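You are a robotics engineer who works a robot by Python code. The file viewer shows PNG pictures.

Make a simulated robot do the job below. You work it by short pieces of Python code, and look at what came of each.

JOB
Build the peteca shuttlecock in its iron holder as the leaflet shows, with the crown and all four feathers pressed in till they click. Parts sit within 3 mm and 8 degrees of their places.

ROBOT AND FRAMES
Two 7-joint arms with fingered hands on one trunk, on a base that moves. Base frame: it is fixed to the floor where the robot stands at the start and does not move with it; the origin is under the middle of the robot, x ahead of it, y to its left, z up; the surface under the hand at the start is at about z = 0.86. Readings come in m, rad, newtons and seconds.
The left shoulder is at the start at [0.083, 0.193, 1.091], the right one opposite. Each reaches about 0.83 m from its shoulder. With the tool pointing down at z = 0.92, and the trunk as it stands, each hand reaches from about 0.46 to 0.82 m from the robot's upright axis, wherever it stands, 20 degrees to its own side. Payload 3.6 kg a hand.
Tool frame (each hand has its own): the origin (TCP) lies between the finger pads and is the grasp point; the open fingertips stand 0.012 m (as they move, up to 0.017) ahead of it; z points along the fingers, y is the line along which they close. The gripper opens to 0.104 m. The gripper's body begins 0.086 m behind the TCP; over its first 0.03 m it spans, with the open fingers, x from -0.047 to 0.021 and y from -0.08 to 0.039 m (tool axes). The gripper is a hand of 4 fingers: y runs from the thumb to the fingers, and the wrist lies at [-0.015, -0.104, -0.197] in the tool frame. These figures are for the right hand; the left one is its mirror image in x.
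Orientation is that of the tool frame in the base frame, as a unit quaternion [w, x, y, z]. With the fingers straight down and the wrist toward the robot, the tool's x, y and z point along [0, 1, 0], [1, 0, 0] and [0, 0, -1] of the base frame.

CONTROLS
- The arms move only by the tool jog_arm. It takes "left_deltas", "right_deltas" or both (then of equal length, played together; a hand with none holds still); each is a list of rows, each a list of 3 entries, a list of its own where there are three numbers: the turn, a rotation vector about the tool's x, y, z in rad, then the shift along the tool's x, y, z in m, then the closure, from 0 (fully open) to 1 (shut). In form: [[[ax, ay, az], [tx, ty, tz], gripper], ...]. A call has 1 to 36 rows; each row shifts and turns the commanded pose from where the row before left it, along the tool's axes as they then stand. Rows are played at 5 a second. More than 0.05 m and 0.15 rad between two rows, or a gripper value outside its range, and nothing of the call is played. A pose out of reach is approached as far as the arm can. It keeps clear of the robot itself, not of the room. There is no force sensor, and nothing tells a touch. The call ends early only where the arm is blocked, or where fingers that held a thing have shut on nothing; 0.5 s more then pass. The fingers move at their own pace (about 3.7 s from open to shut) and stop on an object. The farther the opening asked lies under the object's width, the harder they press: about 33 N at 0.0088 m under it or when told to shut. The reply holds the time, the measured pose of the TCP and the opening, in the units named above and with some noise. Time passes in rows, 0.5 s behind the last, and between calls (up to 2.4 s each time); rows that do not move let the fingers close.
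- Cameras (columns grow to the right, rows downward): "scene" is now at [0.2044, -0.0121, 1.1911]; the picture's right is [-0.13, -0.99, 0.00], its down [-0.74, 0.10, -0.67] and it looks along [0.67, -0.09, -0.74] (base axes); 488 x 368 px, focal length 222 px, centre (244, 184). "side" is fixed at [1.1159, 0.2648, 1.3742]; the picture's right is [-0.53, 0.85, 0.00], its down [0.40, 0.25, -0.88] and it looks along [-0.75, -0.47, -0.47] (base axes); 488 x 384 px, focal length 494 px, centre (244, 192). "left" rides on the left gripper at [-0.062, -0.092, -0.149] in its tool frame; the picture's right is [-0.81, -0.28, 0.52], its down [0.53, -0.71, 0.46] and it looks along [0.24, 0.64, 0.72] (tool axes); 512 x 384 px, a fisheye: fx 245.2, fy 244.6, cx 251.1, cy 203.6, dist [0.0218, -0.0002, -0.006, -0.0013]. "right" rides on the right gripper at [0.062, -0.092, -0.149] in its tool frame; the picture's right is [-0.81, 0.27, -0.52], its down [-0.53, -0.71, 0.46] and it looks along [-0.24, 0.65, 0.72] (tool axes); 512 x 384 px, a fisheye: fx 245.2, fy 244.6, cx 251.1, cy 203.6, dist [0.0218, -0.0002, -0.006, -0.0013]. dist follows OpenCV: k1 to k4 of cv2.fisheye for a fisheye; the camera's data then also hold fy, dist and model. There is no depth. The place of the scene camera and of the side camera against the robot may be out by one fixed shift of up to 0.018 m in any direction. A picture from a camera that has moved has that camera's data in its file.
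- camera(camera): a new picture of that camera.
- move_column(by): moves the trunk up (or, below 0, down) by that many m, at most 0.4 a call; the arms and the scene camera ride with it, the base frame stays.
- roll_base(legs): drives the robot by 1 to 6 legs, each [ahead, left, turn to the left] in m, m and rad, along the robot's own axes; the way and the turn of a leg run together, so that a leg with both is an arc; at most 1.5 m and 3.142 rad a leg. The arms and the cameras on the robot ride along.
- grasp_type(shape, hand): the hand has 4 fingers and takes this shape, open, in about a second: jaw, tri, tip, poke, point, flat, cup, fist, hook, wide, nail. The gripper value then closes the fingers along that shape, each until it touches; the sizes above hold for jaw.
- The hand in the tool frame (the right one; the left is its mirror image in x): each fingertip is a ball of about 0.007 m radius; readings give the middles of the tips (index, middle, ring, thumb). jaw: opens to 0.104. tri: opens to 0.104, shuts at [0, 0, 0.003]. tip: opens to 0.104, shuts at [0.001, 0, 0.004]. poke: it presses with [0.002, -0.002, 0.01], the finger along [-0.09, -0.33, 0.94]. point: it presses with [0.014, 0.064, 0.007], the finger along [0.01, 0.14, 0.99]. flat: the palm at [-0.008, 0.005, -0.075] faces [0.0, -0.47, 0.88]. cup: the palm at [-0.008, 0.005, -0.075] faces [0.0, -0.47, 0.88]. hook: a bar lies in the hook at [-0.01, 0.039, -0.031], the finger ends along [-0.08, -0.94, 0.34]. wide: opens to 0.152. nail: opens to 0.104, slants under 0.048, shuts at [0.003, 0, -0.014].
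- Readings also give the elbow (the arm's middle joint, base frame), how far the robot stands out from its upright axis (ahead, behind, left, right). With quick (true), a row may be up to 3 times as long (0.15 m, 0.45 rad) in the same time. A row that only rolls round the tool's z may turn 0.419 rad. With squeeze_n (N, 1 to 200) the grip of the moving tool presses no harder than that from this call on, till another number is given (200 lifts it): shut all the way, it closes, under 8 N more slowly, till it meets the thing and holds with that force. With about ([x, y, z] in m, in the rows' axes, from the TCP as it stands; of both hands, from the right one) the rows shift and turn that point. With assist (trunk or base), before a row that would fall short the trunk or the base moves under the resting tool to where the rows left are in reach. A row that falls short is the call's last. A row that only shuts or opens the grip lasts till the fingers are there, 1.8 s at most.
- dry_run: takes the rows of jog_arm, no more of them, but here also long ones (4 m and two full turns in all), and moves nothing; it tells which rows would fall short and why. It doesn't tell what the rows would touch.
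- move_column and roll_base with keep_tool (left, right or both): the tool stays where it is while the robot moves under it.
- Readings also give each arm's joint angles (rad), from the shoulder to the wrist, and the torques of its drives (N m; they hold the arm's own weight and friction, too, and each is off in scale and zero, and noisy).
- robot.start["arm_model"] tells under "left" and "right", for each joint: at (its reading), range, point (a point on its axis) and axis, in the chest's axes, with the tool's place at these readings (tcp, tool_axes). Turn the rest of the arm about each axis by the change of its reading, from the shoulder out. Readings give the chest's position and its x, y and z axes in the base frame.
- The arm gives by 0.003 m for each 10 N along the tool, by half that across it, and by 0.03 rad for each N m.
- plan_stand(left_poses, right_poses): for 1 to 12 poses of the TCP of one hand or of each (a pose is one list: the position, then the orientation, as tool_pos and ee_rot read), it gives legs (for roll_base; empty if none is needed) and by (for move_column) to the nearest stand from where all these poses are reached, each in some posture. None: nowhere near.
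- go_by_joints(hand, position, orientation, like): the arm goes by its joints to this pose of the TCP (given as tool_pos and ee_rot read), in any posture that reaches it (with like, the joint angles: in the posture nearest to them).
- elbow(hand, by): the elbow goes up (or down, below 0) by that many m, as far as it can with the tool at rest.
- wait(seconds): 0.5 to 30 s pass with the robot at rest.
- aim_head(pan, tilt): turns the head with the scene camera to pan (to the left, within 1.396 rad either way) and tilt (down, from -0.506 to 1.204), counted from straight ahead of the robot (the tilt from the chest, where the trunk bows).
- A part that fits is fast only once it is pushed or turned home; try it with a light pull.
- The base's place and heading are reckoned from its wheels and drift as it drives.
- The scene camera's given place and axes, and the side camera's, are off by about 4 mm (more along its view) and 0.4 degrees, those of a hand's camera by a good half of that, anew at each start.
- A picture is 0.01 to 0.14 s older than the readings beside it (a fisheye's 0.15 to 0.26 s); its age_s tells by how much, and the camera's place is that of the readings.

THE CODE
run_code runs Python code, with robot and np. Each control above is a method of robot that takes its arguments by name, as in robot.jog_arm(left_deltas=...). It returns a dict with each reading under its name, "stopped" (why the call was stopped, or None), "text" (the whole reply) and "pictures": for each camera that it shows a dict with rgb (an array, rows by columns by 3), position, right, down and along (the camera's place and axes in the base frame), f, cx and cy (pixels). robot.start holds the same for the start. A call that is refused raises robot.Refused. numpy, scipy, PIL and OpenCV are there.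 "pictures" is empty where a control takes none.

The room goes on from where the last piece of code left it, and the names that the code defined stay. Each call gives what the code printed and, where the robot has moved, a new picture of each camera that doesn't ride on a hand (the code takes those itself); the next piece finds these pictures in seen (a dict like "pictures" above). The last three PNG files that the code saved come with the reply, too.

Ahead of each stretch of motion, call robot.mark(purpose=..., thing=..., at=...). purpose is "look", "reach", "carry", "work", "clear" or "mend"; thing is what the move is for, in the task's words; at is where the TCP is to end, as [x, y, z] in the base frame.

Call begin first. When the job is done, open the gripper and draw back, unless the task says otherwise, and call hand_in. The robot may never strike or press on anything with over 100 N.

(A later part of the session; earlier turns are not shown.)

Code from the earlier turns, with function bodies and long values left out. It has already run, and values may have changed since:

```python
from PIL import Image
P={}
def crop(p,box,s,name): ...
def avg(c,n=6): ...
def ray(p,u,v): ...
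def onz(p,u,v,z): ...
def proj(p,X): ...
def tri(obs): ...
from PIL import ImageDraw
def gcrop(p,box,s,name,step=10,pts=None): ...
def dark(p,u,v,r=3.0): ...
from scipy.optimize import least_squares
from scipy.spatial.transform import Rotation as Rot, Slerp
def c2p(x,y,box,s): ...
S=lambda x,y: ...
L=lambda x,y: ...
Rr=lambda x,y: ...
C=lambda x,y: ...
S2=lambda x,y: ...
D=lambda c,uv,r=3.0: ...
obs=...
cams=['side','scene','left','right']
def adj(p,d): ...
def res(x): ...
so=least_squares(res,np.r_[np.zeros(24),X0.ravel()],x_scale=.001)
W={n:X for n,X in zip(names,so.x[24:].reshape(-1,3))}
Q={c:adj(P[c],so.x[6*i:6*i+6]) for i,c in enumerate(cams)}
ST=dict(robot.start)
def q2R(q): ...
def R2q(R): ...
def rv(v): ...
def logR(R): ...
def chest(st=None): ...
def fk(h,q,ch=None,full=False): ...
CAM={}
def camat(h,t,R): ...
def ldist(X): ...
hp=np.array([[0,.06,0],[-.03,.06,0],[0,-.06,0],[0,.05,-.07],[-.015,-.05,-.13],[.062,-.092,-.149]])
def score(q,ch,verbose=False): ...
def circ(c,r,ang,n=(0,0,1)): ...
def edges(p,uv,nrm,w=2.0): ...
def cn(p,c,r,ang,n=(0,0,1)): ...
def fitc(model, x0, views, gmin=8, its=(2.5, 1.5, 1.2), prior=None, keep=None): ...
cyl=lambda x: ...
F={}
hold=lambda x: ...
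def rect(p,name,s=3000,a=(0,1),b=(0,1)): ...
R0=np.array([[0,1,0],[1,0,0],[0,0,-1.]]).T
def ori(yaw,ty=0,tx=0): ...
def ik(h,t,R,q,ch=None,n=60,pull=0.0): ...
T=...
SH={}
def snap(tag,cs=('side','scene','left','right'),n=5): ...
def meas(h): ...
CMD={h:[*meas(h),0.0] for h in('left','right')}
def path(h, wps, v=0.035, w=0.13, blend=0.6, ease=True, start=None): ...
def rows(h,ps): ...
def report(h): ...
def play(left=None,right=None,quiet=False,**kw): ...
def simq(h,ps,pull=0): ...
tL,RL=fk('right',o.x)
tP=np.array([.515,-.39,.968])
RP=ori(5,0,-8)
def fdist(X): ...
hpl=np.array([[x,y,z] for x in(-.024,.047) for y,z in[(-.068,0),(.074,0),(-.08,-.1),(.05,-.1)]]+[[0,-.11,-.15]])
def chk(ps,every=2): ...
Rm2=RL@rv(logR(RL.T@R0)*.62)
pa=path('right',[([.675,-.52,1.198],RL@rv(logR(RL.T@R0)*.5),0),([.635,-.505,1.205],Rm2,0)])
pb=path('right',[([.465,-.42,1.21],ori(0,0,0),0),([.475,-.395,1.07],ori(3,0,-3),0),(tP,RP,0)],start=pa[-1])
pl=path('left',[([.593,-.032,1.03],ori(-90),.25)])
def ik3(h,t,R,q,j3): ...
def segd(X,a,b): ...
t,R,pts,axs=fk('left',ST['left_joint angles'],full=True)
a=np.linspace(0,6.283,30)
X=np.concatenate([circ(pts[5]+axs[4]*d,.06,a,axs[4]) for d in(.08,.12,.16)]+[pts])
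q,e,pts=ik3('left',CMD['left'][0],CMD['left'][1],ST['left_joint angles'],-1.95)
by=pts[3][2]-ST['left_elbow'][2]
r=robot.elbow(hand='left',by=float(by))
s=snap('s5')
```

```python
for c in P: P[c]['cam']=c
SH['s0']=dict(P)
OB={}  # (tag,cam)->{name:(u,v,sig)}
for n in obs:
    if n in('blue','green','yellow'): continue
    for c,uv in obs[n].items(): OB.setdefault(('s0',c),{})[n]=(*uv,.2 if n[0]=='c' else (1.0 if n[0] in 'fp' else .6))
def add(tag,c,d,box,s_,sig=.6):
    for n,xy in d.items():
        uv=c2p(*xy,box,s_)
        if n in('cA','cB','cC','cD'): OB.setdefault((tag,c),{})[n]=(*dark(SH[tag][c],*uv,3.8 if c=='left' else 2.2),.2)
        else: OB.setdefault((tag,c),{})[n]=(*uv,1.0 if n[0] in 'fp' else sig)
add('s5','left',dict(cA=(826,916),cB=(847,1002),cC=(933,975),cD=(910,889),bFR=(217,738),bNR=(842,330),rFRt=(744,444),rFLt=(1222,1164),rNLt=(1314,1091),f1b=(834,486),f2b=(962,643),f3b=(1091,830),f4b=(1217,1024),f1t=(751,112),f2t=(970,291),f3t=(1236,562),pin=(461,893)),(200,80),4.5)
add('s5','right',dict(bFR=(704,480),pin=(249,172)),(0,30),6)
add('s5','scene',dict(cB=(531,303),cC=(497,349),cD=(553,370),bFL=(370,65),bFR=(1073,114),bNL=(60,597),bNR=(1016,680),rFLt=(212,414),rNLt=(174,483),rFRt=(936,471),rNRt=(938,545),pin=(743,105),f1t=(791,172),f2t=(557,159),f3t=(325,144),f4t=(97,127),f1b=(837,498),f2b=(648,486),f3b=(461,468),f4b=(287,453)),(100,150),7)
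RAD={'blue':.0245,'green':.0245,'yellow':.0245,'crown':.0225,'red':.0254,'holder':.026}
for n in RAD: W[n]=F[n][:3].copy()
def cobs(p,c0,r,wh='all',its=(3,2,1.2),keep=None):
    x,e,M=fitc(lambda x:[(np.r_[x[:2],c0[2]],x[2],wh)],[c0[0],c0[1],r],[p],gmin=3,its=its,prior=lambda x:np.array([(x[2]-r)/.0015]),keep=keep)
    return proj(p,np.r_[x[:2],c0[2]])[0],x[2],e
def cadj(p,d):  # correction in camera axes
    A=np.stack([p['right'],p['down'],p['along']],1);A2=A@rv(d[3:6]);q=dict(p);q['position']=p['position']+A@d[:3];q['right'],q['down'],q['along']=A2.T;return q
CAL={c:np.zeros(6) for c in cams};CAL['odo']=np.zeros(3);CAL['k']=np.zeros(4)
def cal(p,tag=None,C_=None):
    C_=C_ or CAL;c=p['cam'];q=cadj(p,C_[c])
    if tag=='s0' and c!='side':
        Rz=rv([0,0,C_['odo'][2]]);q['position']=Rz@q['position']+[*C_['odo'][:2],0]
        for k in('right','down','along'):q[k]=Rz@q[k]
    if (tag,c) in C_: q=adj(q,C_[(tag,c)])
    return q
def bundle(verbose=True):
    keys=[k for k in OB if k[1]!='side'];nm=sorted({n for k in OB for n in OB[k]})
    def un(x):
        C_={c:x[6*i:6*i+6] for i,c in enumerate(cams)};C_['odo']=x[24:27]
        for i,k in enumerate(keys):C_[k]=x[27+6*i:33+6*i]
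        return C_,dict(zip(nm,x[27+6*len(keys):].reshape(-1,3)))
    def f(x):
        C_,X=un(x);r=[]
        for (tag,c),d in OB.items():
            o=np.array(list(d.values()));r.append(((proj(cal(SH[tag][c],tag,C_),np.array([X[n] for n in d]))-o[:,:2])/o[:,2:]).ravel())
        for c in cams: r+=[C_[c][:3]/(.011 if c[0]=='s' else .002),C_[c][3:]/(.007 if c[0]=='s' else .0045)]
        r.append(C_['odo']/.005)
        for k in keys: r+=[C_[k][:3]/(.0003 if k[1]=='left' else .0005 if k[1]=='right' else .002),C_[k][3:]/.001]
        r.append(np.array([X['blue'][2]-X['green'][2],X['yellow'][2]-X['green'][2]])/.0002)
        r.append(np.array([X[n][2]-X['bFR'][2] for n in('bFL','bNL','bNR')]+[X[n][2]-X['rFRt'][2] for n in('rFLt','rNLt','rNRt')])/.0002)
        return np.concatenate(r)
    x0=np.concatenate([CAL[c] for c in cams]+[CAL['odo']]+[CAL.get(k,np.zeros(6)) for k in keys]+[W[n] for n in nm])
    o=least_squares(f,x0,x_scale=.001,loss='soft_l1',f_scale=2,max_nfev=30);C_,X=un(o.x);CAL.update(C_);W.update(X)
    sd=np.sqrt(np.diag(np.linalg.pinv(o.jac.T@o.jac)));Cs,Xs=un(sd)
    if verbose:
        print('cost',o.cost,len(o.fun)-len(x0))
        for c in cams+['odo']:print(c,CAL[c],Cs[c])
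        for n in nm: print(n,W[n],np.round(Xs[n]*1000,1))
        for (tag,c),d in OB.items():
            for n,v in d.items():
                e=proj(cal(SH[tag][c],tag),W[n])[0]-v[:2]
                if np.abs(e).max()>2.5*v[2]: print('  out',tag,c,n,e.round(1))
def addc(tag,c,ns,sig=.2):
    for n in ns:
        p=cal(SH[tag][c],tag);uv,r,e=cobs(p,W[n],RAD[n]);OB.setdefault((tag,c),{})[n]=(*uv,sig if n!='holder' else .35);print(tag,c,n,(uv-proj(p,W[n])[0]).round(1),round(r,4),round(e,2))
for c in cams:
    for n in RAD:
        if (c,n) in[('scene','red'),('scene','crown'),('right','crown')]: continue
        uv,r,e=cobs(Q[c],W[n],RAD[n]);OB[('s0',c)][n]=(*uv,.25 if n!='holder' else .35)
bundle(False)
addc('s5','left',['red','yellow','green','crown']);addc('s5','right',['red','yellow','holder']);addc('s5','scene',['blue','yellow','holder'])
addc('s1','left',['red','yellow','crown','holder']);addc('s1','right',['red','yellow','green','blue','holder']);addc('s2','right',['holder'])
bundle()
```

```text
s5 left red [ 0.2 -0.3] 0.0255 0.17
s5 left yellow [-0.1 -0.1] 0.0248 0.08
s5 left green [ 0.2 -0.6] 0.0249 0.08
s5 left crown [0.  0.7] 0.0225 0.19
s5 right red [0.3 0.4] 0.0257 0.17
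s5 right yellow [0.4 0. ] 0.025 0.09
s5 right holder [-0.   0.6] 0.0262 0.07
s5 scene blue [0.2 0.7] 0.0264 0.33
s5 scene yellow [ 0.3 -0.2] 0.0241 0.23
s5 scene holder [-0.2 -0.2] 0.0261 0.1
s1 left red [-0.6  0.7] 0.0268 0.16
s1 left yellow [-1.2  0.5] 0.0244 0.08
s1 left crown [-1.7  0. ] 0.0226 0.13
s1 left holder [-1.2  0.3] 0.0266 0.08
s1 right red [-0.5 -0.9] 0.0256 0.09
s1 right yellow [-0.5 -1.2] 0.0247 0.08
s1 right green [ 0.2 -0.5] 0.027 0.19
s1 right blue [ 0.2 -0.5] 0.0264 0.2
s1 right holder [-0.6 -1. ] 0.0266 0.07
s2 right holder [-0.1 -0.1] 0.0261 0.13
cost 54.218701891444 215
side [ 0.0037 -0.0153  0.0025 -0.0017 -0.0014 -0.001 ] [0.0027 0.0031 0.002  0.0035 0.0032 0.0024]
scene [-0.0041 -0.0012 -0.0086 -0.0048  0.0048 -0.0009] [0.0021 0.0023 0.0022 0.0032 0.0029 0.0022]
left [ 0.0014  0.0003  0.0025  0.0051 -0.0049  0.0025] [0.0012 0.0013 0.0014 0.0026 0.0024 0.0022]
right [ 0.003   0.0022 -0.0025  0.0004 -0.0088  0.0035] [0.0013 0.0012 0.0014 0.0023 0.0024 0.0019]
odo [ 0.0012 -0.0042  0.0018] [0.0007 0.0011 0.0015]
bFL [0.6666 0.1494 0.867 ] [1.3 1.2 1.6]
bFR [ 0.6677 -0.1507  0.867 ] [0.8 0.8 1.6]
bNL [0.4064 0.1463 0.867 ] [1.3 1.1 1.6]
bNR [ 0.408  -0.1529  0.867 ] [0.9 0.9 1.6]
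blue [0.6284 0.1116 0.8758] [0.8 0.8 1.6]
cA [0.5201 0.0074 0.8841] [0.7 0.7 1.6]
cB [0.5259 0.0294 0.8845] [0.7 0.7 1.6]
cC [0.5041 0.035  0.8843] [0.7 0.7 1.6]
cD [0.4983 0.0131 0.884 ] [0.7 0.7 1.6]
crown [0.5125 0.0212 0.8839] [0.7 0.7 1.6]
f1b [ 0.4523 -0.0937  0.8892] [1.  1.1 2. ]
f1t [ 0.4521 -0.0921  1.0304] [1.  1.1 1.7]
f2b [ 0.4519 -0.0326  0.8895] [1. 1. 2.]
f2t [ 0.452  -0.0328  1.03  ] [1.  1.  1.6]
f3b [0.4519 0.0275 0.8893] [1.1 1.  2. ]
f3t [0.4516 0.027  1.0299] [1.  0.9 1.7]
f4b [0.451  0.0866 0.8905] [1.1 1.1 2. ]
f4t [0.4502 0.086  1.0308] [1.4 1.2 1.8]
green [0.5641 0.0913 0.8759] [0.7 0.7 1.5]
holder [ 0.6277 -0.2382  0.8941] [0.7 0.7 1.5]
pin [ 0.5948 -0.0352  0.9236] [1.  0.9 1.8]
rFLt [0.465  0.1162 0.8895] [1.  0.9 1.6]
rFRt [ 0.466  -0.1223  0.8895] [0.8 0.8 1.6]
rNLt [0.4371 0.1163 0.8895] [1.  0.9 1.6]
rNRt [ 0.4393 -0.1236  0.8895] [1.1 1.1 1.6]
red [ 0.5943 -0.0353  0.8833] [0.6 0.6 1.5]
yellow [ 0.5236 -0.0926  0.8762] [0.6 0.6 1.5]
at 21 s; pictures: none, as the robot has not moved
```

```python
tg=np.array([.594,-.0352,.8835])
pl=path('left',[(tg+[0,0,.025],None,.3)],v=.03);chk(pl,9)
play(left=pl)
s=snap('s6')
def tips(st=None,h='left'):
    st=st or ST;return np.array(st[h+'_fingertips'])@q2R(st[h+'_ee_rot']).T+st[h+'_tool_pos']
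def ballpts(p,cs,r=.007): return np.concatenate([proj(p,circ(c,r,np.linspace(0,6.283,20),c-p['position'])) for c in cs])
def view(tag,X,half,name,cs=('left','side','right','scene'),pts=None,tip=False,size=700):
    ims=[];BX={}
    for c in cs:
        p=cal(SH[tag][c],tag);uv=proj(p,X)[0];hw=int(np.ceil(half*p['f']/np.linalg.norm(np.array(X)-p['position'])));u,v=np.round(uv).astype(int)
        box=(u-hw,v-hw,u+hw,v+hw);sc=size/(2*hw);pp=[]
        if pts is not None: pp+=list(proj(p,pts))
        if tip: pp+=list(ballpts(p,tips(SH[tag]['st'])))
        im=Image.fromarray(p['rgb']).crop(box).resize((size,size),Image.BICUBIC);d=ImageDraw.Draw(im)
        for a,b in pp:
            x=(a+.5-box[0])*sc;y=(b+.5-box[1])*sc; d.ellipse([x-1,y-1,x+1,y+1],fill=(255,0,255))
        d.text((4,4),c,fill=(255,255,0));ims.append(im);BX[c]=(box,sc,(len(ims)-1)%2*size,(len(ims)-1)//2*size)
    o=Image.new('RGB',(size*min(2,len(ims)),size*((len(ims)+1)//2)))
    for i,im in enumerate(ims):o.paste(im,(i%2*size,i//2*size))
    o.save(name);VB[name]=BX
VB={}
def px(name,c,x,y):
    box,sc,ox,oy=VB[name][c];return c2p(x-ox,y-oy,box,sc)
view('s6',tg+[0,0,.015],.065,'a.png',tip=True,pts=circ(W['red'],.0255,np.linspace(0,6.28,30)))
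```

```text
0 [ 0.593  -0.0321  1.0251] 0.25 [ 2.28  0.61 -1.9   1.07  2.45 -1.26 -1.28] 0.0 feath: hand 0.119 cam 0.162 arm 0.197 leaf 0.289
6 [ 0.594  -0.0352  0.9085] 0.3 [ 2.07  0.59 -1.92  1.04  2.43 -1.1  -1.4 ] 0.0 feath: hand 0.120 cam 0.086 arm 0.112 leaf 0.293
7 every row is in reach
left t 22.3 pos [ 0.5932 -0.0352  0.9095] err mm [-0.8  0.   1. ] rot err deg [ 0.23 -0.34 -0.  ] w 0.0748 elbow [0.3432, 0.1583, 1.1784] 
   q [2.091, 0.588, -1.941, 1.049, 2.442, -1.093, -1.403] tau [26.24, 0.39, 7.15, -1.79, 0.69, 0.06, -0.16] 
   tips [[-0.0079, 0.0434, 0.0037], [0.0079, 0.044, 0.0047], [0.0244, -0.0069, -0.055], [0.0001, -0.0445, 0.0028]]
at 22 s; pictures: scene, side, a.png
```

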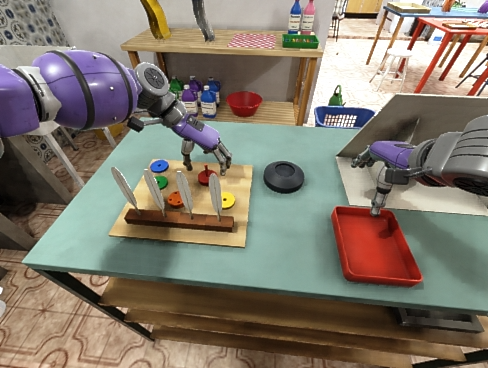

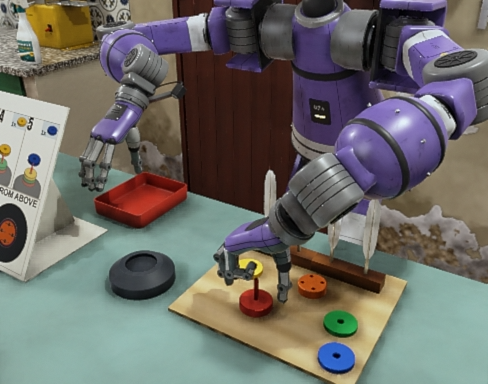

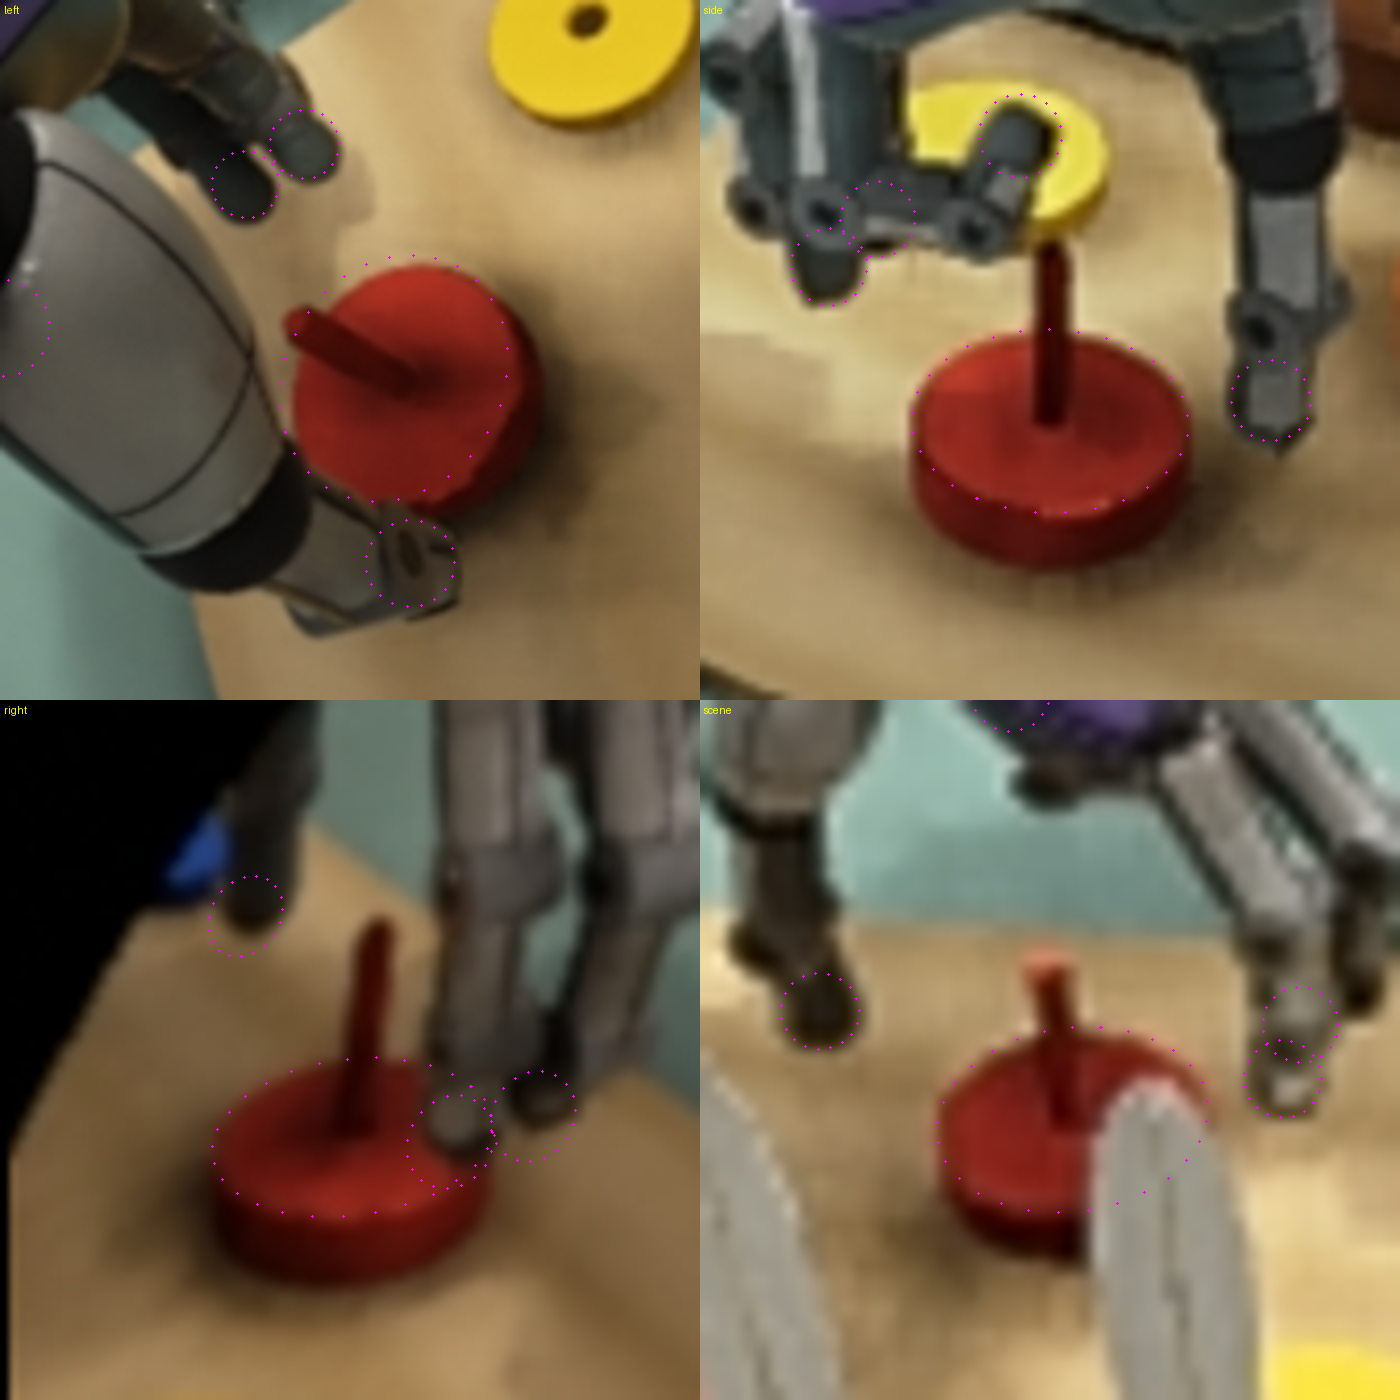

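```python
for tag in('s1','s2','s4','s5','s6'):
    st=SH[tag]['st'];p=SH[tag]['left'];R=q2R(st['left_ee_rot']);t=np.array(st['left_tool_pos']);tf,Rf=fk('left',st['left_joint angles'],chest(st))
    print(tag,R.T@(p['position']-t),R.T@p['along'],R.T@p['right'],'fk-read',(tf-t)*1000,np.degrees(logR(Rf@R.T)).round(2),SH[tag]['right']['position'],SH[tag]['scene']['position'])
addc('s6','left',['red','yellow'])
gcrop(SH['s6']['left'],(150,0,512,384),3.6,'a.png',pts=proj(cal(SH['s6']['left']),np.array(list(W.values()))))
```

```text
s1 [-0.0639 -0.0922 -0.1487] [0.2442 0.6447 0.7243] [-0.8091 -0.2761  0.5187] fk-read [-0.5711 -1.1041  1.5163] [ 0.12 -0.01 -0.03] [ 0.3482 -0.3279  1.3633] [ 0.185  -0.1766  1.286 ]
s2 [-0.0639 -0.0922 -0.1486] [0.2442 0.6448 0.7243] [-0.8092 -0.2761  0.5187] fk-read [-1.0775 -0.6322  0.0785] [ 0.09  0.   -0.03] [ 0.7033 -0.5793  1.3054] [ 0.1853 -0.1765  1.2852]
s4 [-0.0615 -0.0932 -0.1493] [0.2443 0.6445 0.7246] [-0.8085 -0.2772  0.5191] fk-read [-0.4251  0.1123  0.9361] [ 0.02 -0.18 -0.07] [ 0.3994 -0.3368  1.0997] [ 0.1852 -0.1765  1.2853]
s5 [-0.0606 -0.0919 -0.1482] [0.243  0.646  0.7236] [-0.8112 -0.2737  0.5167] fk-read [ 0.7735 -1.8505  0.0202] [-0.05  0.03 -0.08] [ 0.3994 -0.3371  1.0993] [ 0.1845 -0.1766  1.2876]
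s6 [-0.0608 -0.0925 -0.1481] [0.2436 0.6451 0.7243] [-0.8097 -0.2758  0.5179] fk-read [1.4457 0.8163 0.3569] [-0.07  0.07 -0.  ] [ 0.3993 -0.3369  1.0998] [ 0.1853 -0.1765  1.2852]
s6 left red [2.7 1.7] 0.0248 0.24
s6 left yellow [2.1 2.6] 0.0241 0.19
at 22 s; pictures: a.png
```

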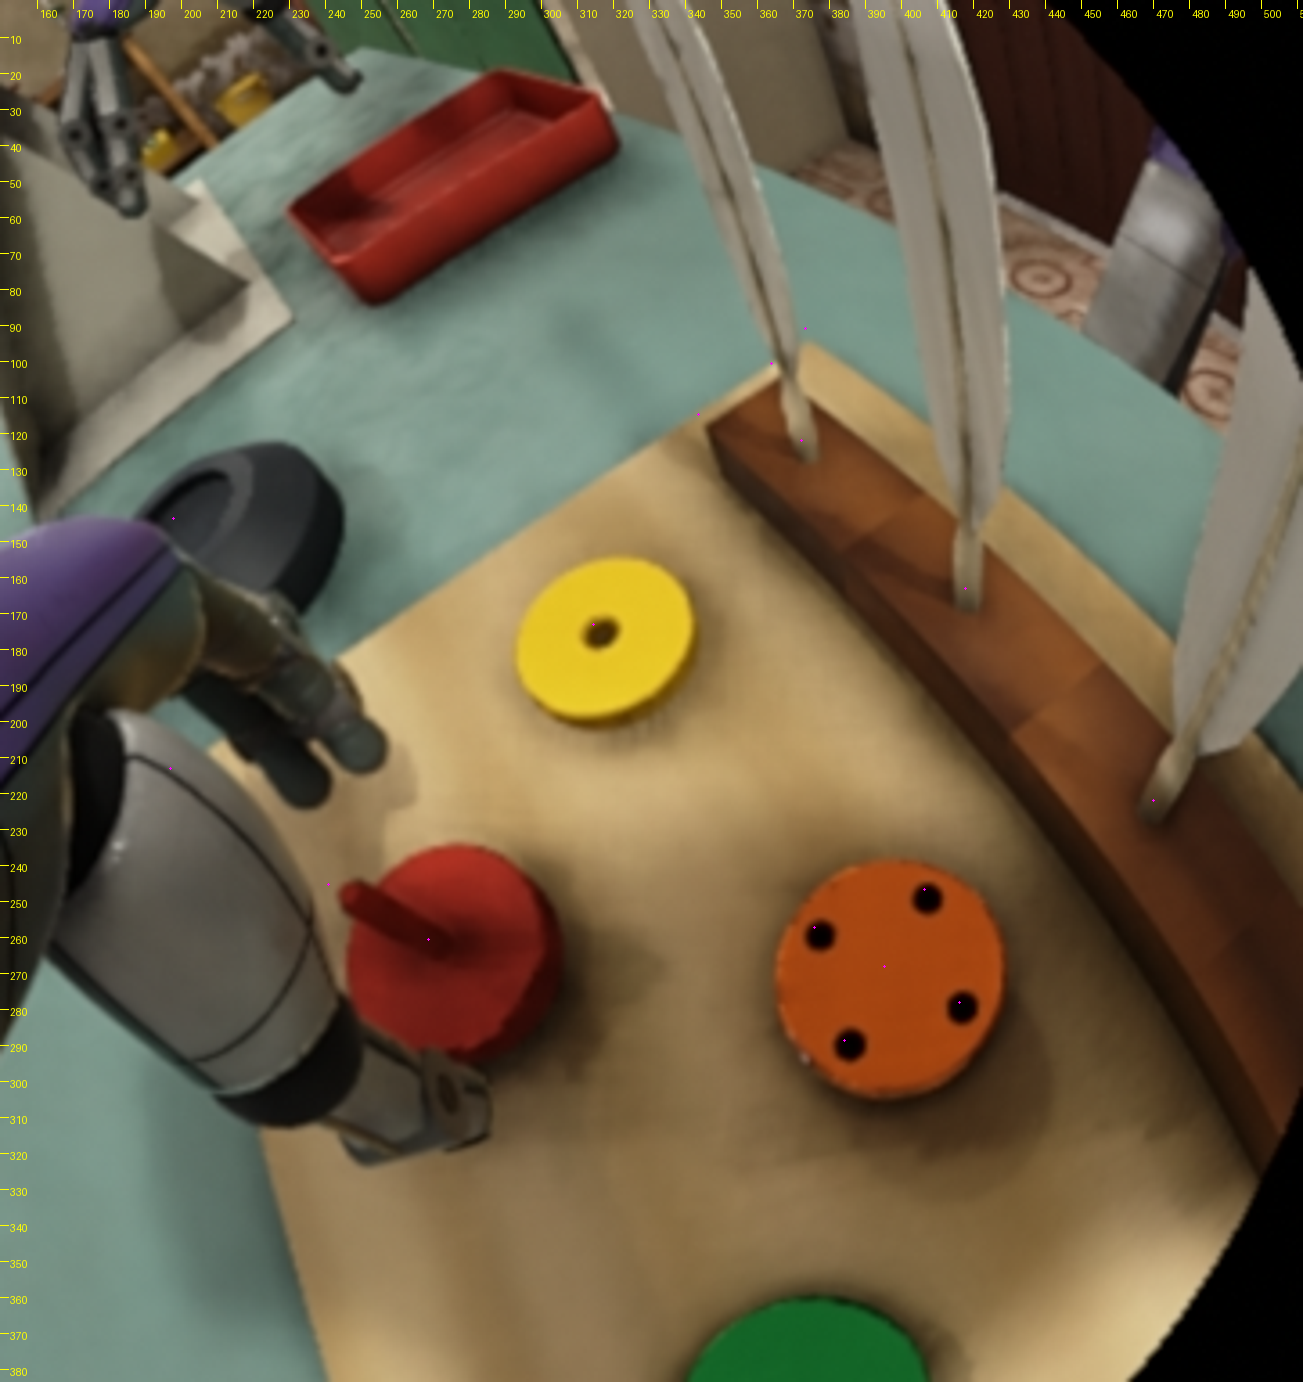

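```python
old=SH['s6'];s=snap('s6')
for c in cams: print(c,old[c]['position'],s[c]['position'],s[c]['age_s'],np.abs(old[c]['frgb']-s[c]['frgb']).mean())
addc('s6','left',['red','yellow','crown'])
view('s6',tg+[0,0,.015],.065,'a.png',tip=True,pts=circ(W['red'],.0255,np.linspace(0,6.28,30)))
```

```text
side [1.1159 0.2648 1.3742] [1.1159 0.2648 1.3742] 0.097 0.38041323
scene [ 0.1853 -0.1765  1.2852] [ 0.1853 -0.1765  1.2852] 0.041 0.39368948
left [0.5315 0.0567 1.0576] [0.5315 0.0567 1.0576] 0.211 2.708064
right [ 0.3993 -0.3369  1.0998] [ 0.3993 -0.3369  1.0998] 0.252 0.38888788
s6 left red [2.7 1.7] 0.0247 0.28
s6 left yellow [2.1 2.6] 0.0241 0.16
s6 left crown [1.2 1.7] 0.0219 0.17
at 22 s; pictures: a.png
```

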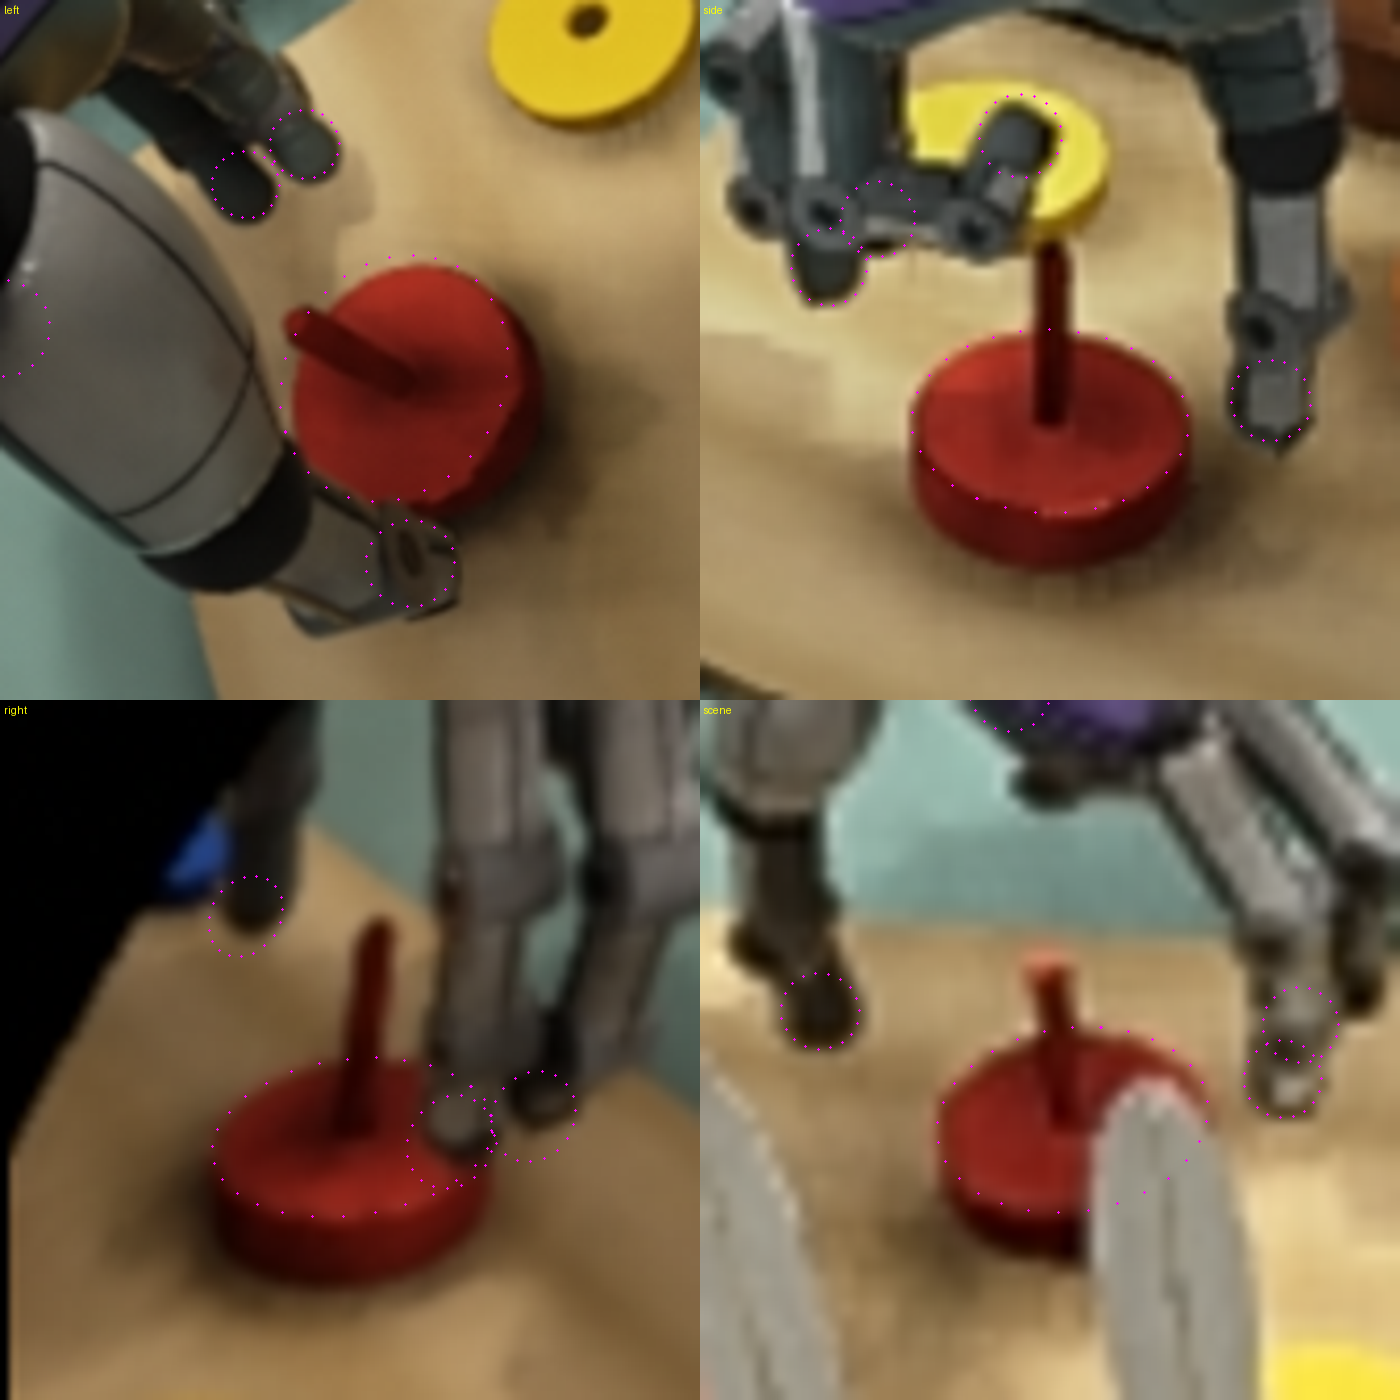

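```python
OB.pop(('s6','left'));OB.pop(('s2','right'))
CAM['left']={'position':np.array([-.0618,-.0922,-.1488]),'along':np.array([.2440,.6448,.7243]),'right':np.array([-.8094,-.2760,.5184])};CAM['left']['down']=np.cross(CAM['left']['along'],CAM['left']['right'])
def tool(tag):
    p=SH[tag]['left'];A=np.stack([p['right'],p['down'],p['along']],1);B=np.stack([CAM['left'][k] for k in('right','down','along')],1)
    R=Rot.from_matrix(A@B.T).as_matrix();return p['position']-R@CAM['left']['position'],R
def terr(tag):
    t,R=tool(tag);print(tag,'tool',t,'err mm',((t-CMD['left'][0])*1000).round(1),'rot',np.degrees(logR(R@CMD['left'][1].T)).round(2));return t,R
def still(ps,n=1): return ps+[ps[-1]]*n
play(left=still(path('left',[(tg,None,.36)],v=.012),1))
s=snap('s7');terr('s7')
addc('s7','left',['yellow','crown','red'])
for n in('cA','cB','cC','cD'):
    uv=proj(cal(s['left']),W[n])[0];o=dark(s['left'],*uv,6.5);OB[('s7','left')][n]=(*o,.2);print(n,o-uv)
gcrop(s['left'],(150,0,512,384),3.6,'a.png',pts=proj(cal(s['left']),np.array(list(W.values()))))
view('s7',tg+[0,0,.005],.06,'b.png',tip=True,pts=circ(W['red'],.0255,np.linspace(0,6.28,30)))
```

```text
left t 23.6 pos [ 0.5926 -0.0351  0.8837] err mm [-1.4  0.1  0.2] rot err deg [ 0.23 -0.34 -0.11] w 0.0687 elbow [0.3467, 0.1548, 1.1643] 
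   q [2.033, 0.576, -1.923, 1.023, 2.426, -1.07, -1.431] tau [27.63, 0.77, 6.91, -1.68, 0.79, 0.02, -0.11] 
   tips [[-0.0076, 0.0398, 0.0045], [0.009, 0.0403, 0.0046], [0.0244, -0.0069, -0.055], [0.0001, -0.0418, 0.003]]
s7 tool [ 0.5933 -0.0346  0.8831] err mm [-0.7  0.6 -0.4] rot [ 0.22 -0.16 -0.04]
s7 left yellow [2.1 1. ] 0.0246 0.18
s7 left crown [3.5 0.6] 0.0221 0.23
s7 left red [2.4 1. ] 0.0251 0.35
cA [2.8374 1.8205]
cB [2.8289 1.5057]
cC [2.5424 1.6013]
cD [2.5453 1.9752]
at 24 s; pictures: scene, side, a.png, b.png
```

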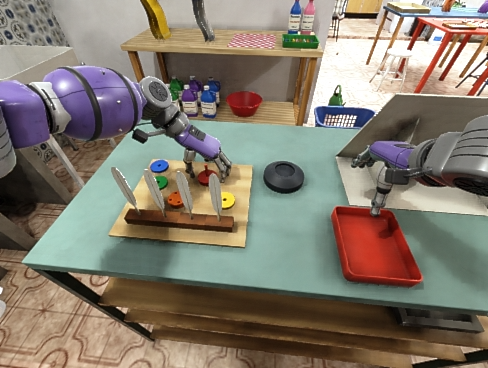

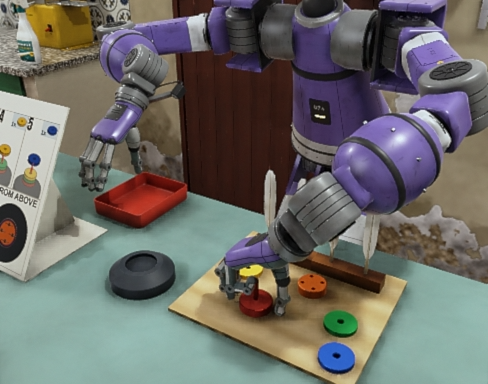

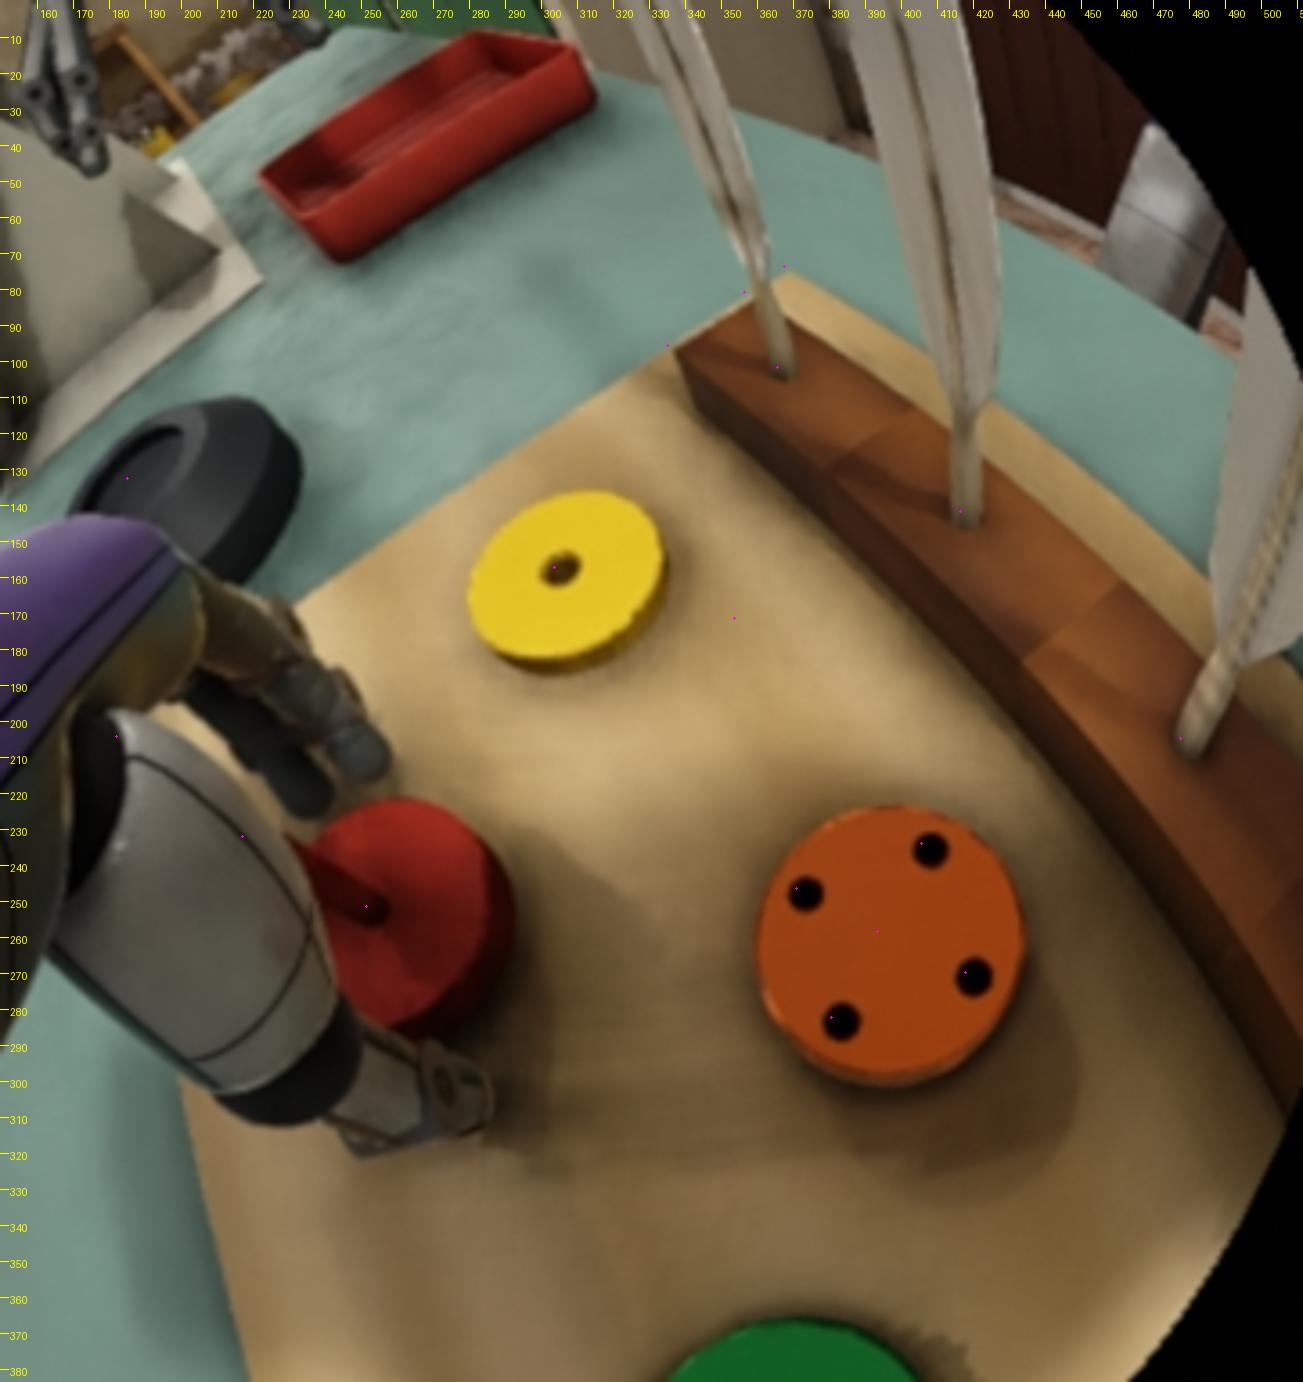

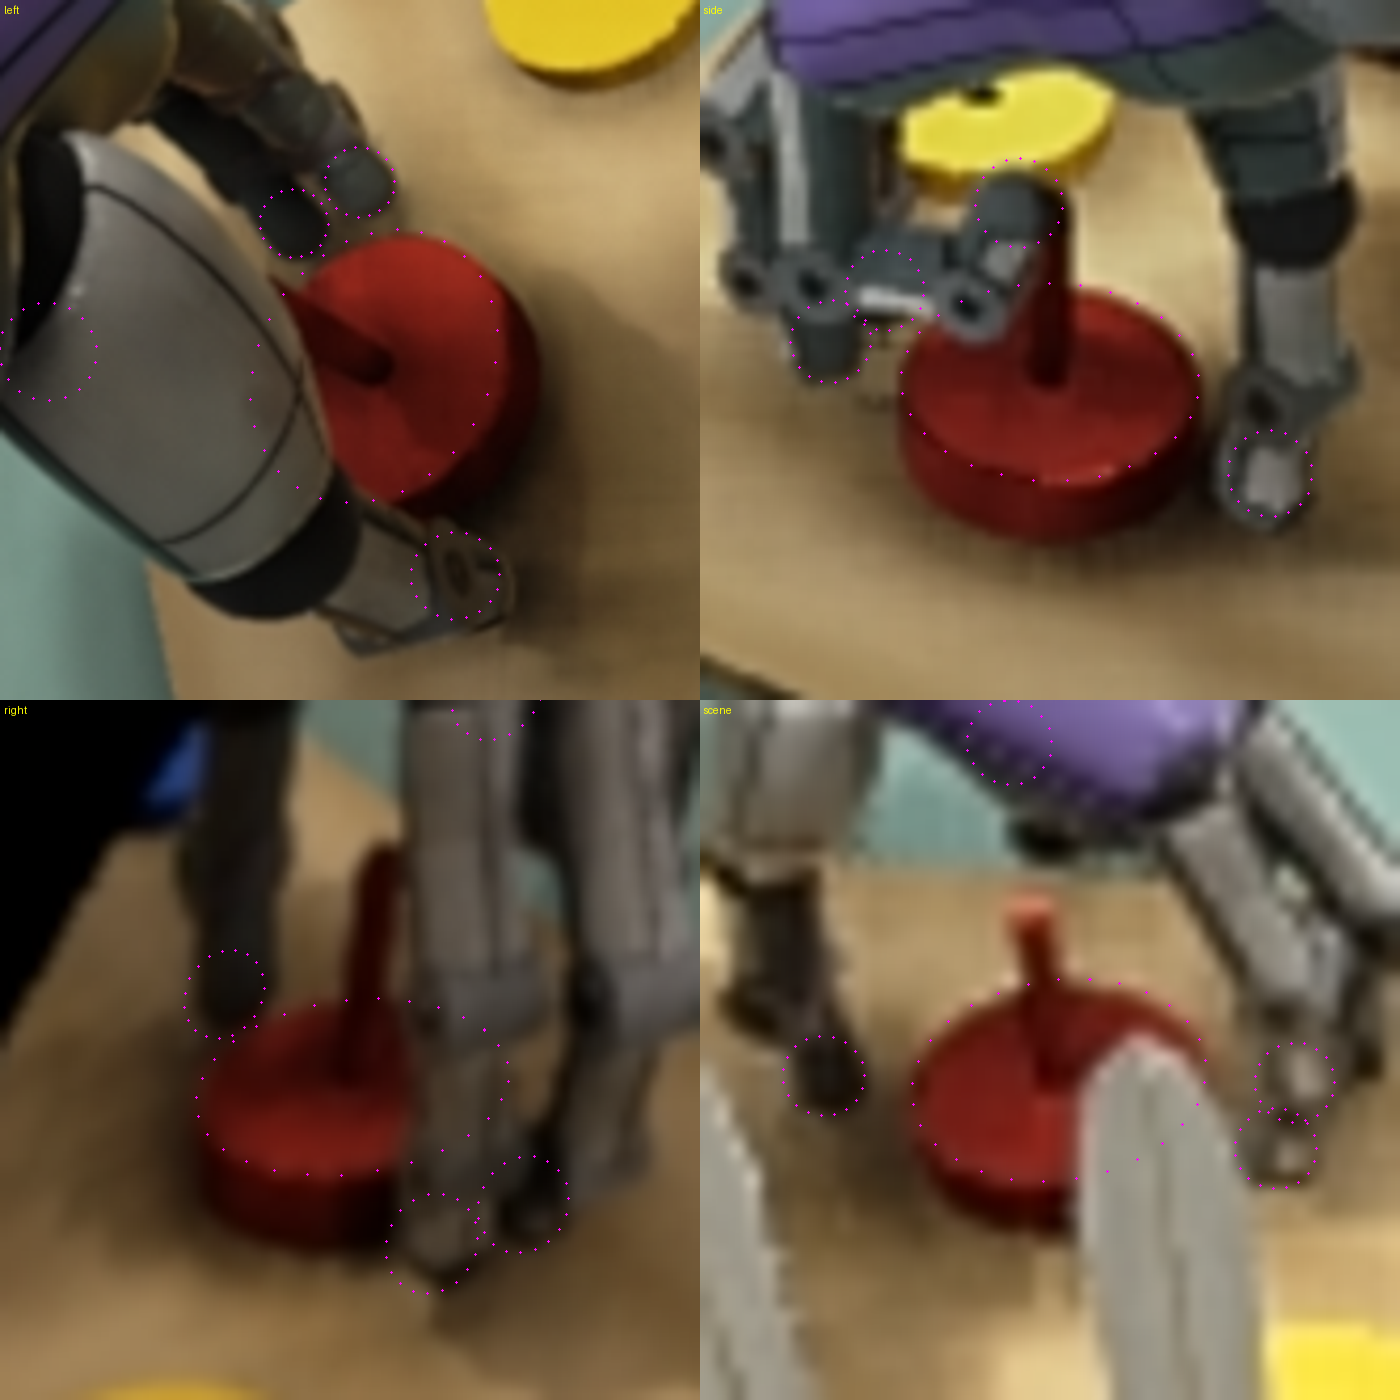

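```python
OB[('s7','left')].pop('crown')
add('s7','left',dict(bNR=(790,270),rFRt=(672,349),f1b=(783,372),f2b=(967,517),f3b=(1190,743)),(150,0),3.6)
bundle(False);addc('s7','left',['yellow','crown','red']);bundle()
view('s7',tg+[0,0,.005],.06,'b.png',tip=True,pts=circ(W['red'],.0255,np.linspace(0,6.28,30)))
```

```text
s7 left yellow [ 0. -0.] 0.0249 0.18
s7 left crown [ 0.9 -1. ] 0.0224 0.22
s7 left red [ 0.3 -0.3] 0.0252 0.21
cost 65.92052360853606 237
side [ 0.0034 -0.0149 -0.0001 -0.0024 -0.001  -0.0009] [0.0028 0.0032 0.002  0.0034 0.0034 0.0025]
scene [-0.0032 -0.0002 -0.0098 -0.0061  0.0043 -0.0007] [0.0022 0.0025 0.0022 0.0032 0.0029 0.0026]
left [ 0.0005 -0.0001  0.0033  0.0032 -0.0012  0.0024] [0.0011 0.0011 0.0014 0.0022 0.0023 0.0024]
right [ 0.0036  0.0038 -0.0026 -0.0001 -0.0093  0.0036] [0.0016 0.0016 0.0015 0.0024 0.0024 0.0025]
odo [ 0.0012 -0.0035  0.0019] [0.0008 0.0011 0.0015]
bFL [0.6667 0.1502 0.8649] [1.3 1.1 2. ]
bFR [ 0.6677 -0.1512  0.8648] [0.9 0.9 2. ]
bNL [0.4054 0.1474 0.8648] [1.2 1.1 2. ]
bNR [ 0.4071 -0.1534  0.8648] [0.9 1.  2. ]
blue [0.6284 0.1123 0.8737] [0.8 0.7 1.9]
cA [0.5198 0.0077 0.8819] [0.6 0.7 1.9]
cB [0.5255 0.0298 0.8824] [0.6 0.7 1.9]
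cC [0.5036 0.0355 0.8822] [0.7 0.7 1.9]
cD [0.4978 0.0134 0.8818] [0.7 0.7 1.9]
crown [0.5116 0.0214 0.8818] [0.7 0.7 2. ]
f1b [ 0.4517 -0.094   0.8871] [0.9 1.1 2.1]
f1t [ 0.4515 -0.0925  1.0292] [1.1 1.1 2. ]
f2b [ 0.4512 -0.0327  0.8876] [0.9 1.  2.1]
f2t [ 0.4514 -0.0331  1.0289] [1. 1. 2.]
f3b [0.4509 0.0278 0.8876] [1.  0.9 2.2]
f3t [0.4509 0.0269 1.0288] [1. 1. 2.]
f4b [0.4502 0.0873 0.8885] [1.1 1.1 2.3]
f4t [0.4496 0.0866 1.0296] [1.4 1.2 2.1]
green [0.564  0.092  0.8738] [0.7 0.7 1.9]
holder [ 0.6277 -0.2391  0.8921] [0.9 0.9 2. ]
pin [ 0.5947 -0.0352  0.9218] [1.  1.  2.2]
rFLt [0.4643 0.1171 0.8876] [0.9 0.9 2. ]
rFRt [ 0.4655 -0.1228  0.8876] [0.8 0.9 1.9]
rNLt [0.4362 0.1172 0.8876] [1.  0.9 2. ]
rNRt [ 0.4385 -0.124   0.8875] [1.2 1.2 2. ]
red [ 0.5939 -0.0354  0.8813] [0.6 0.6 1.9]
yellow [ 0.5231 -0.0928  0.8741] [0.6 0.7 1.9]
at 24 s; pictures: b.png
```

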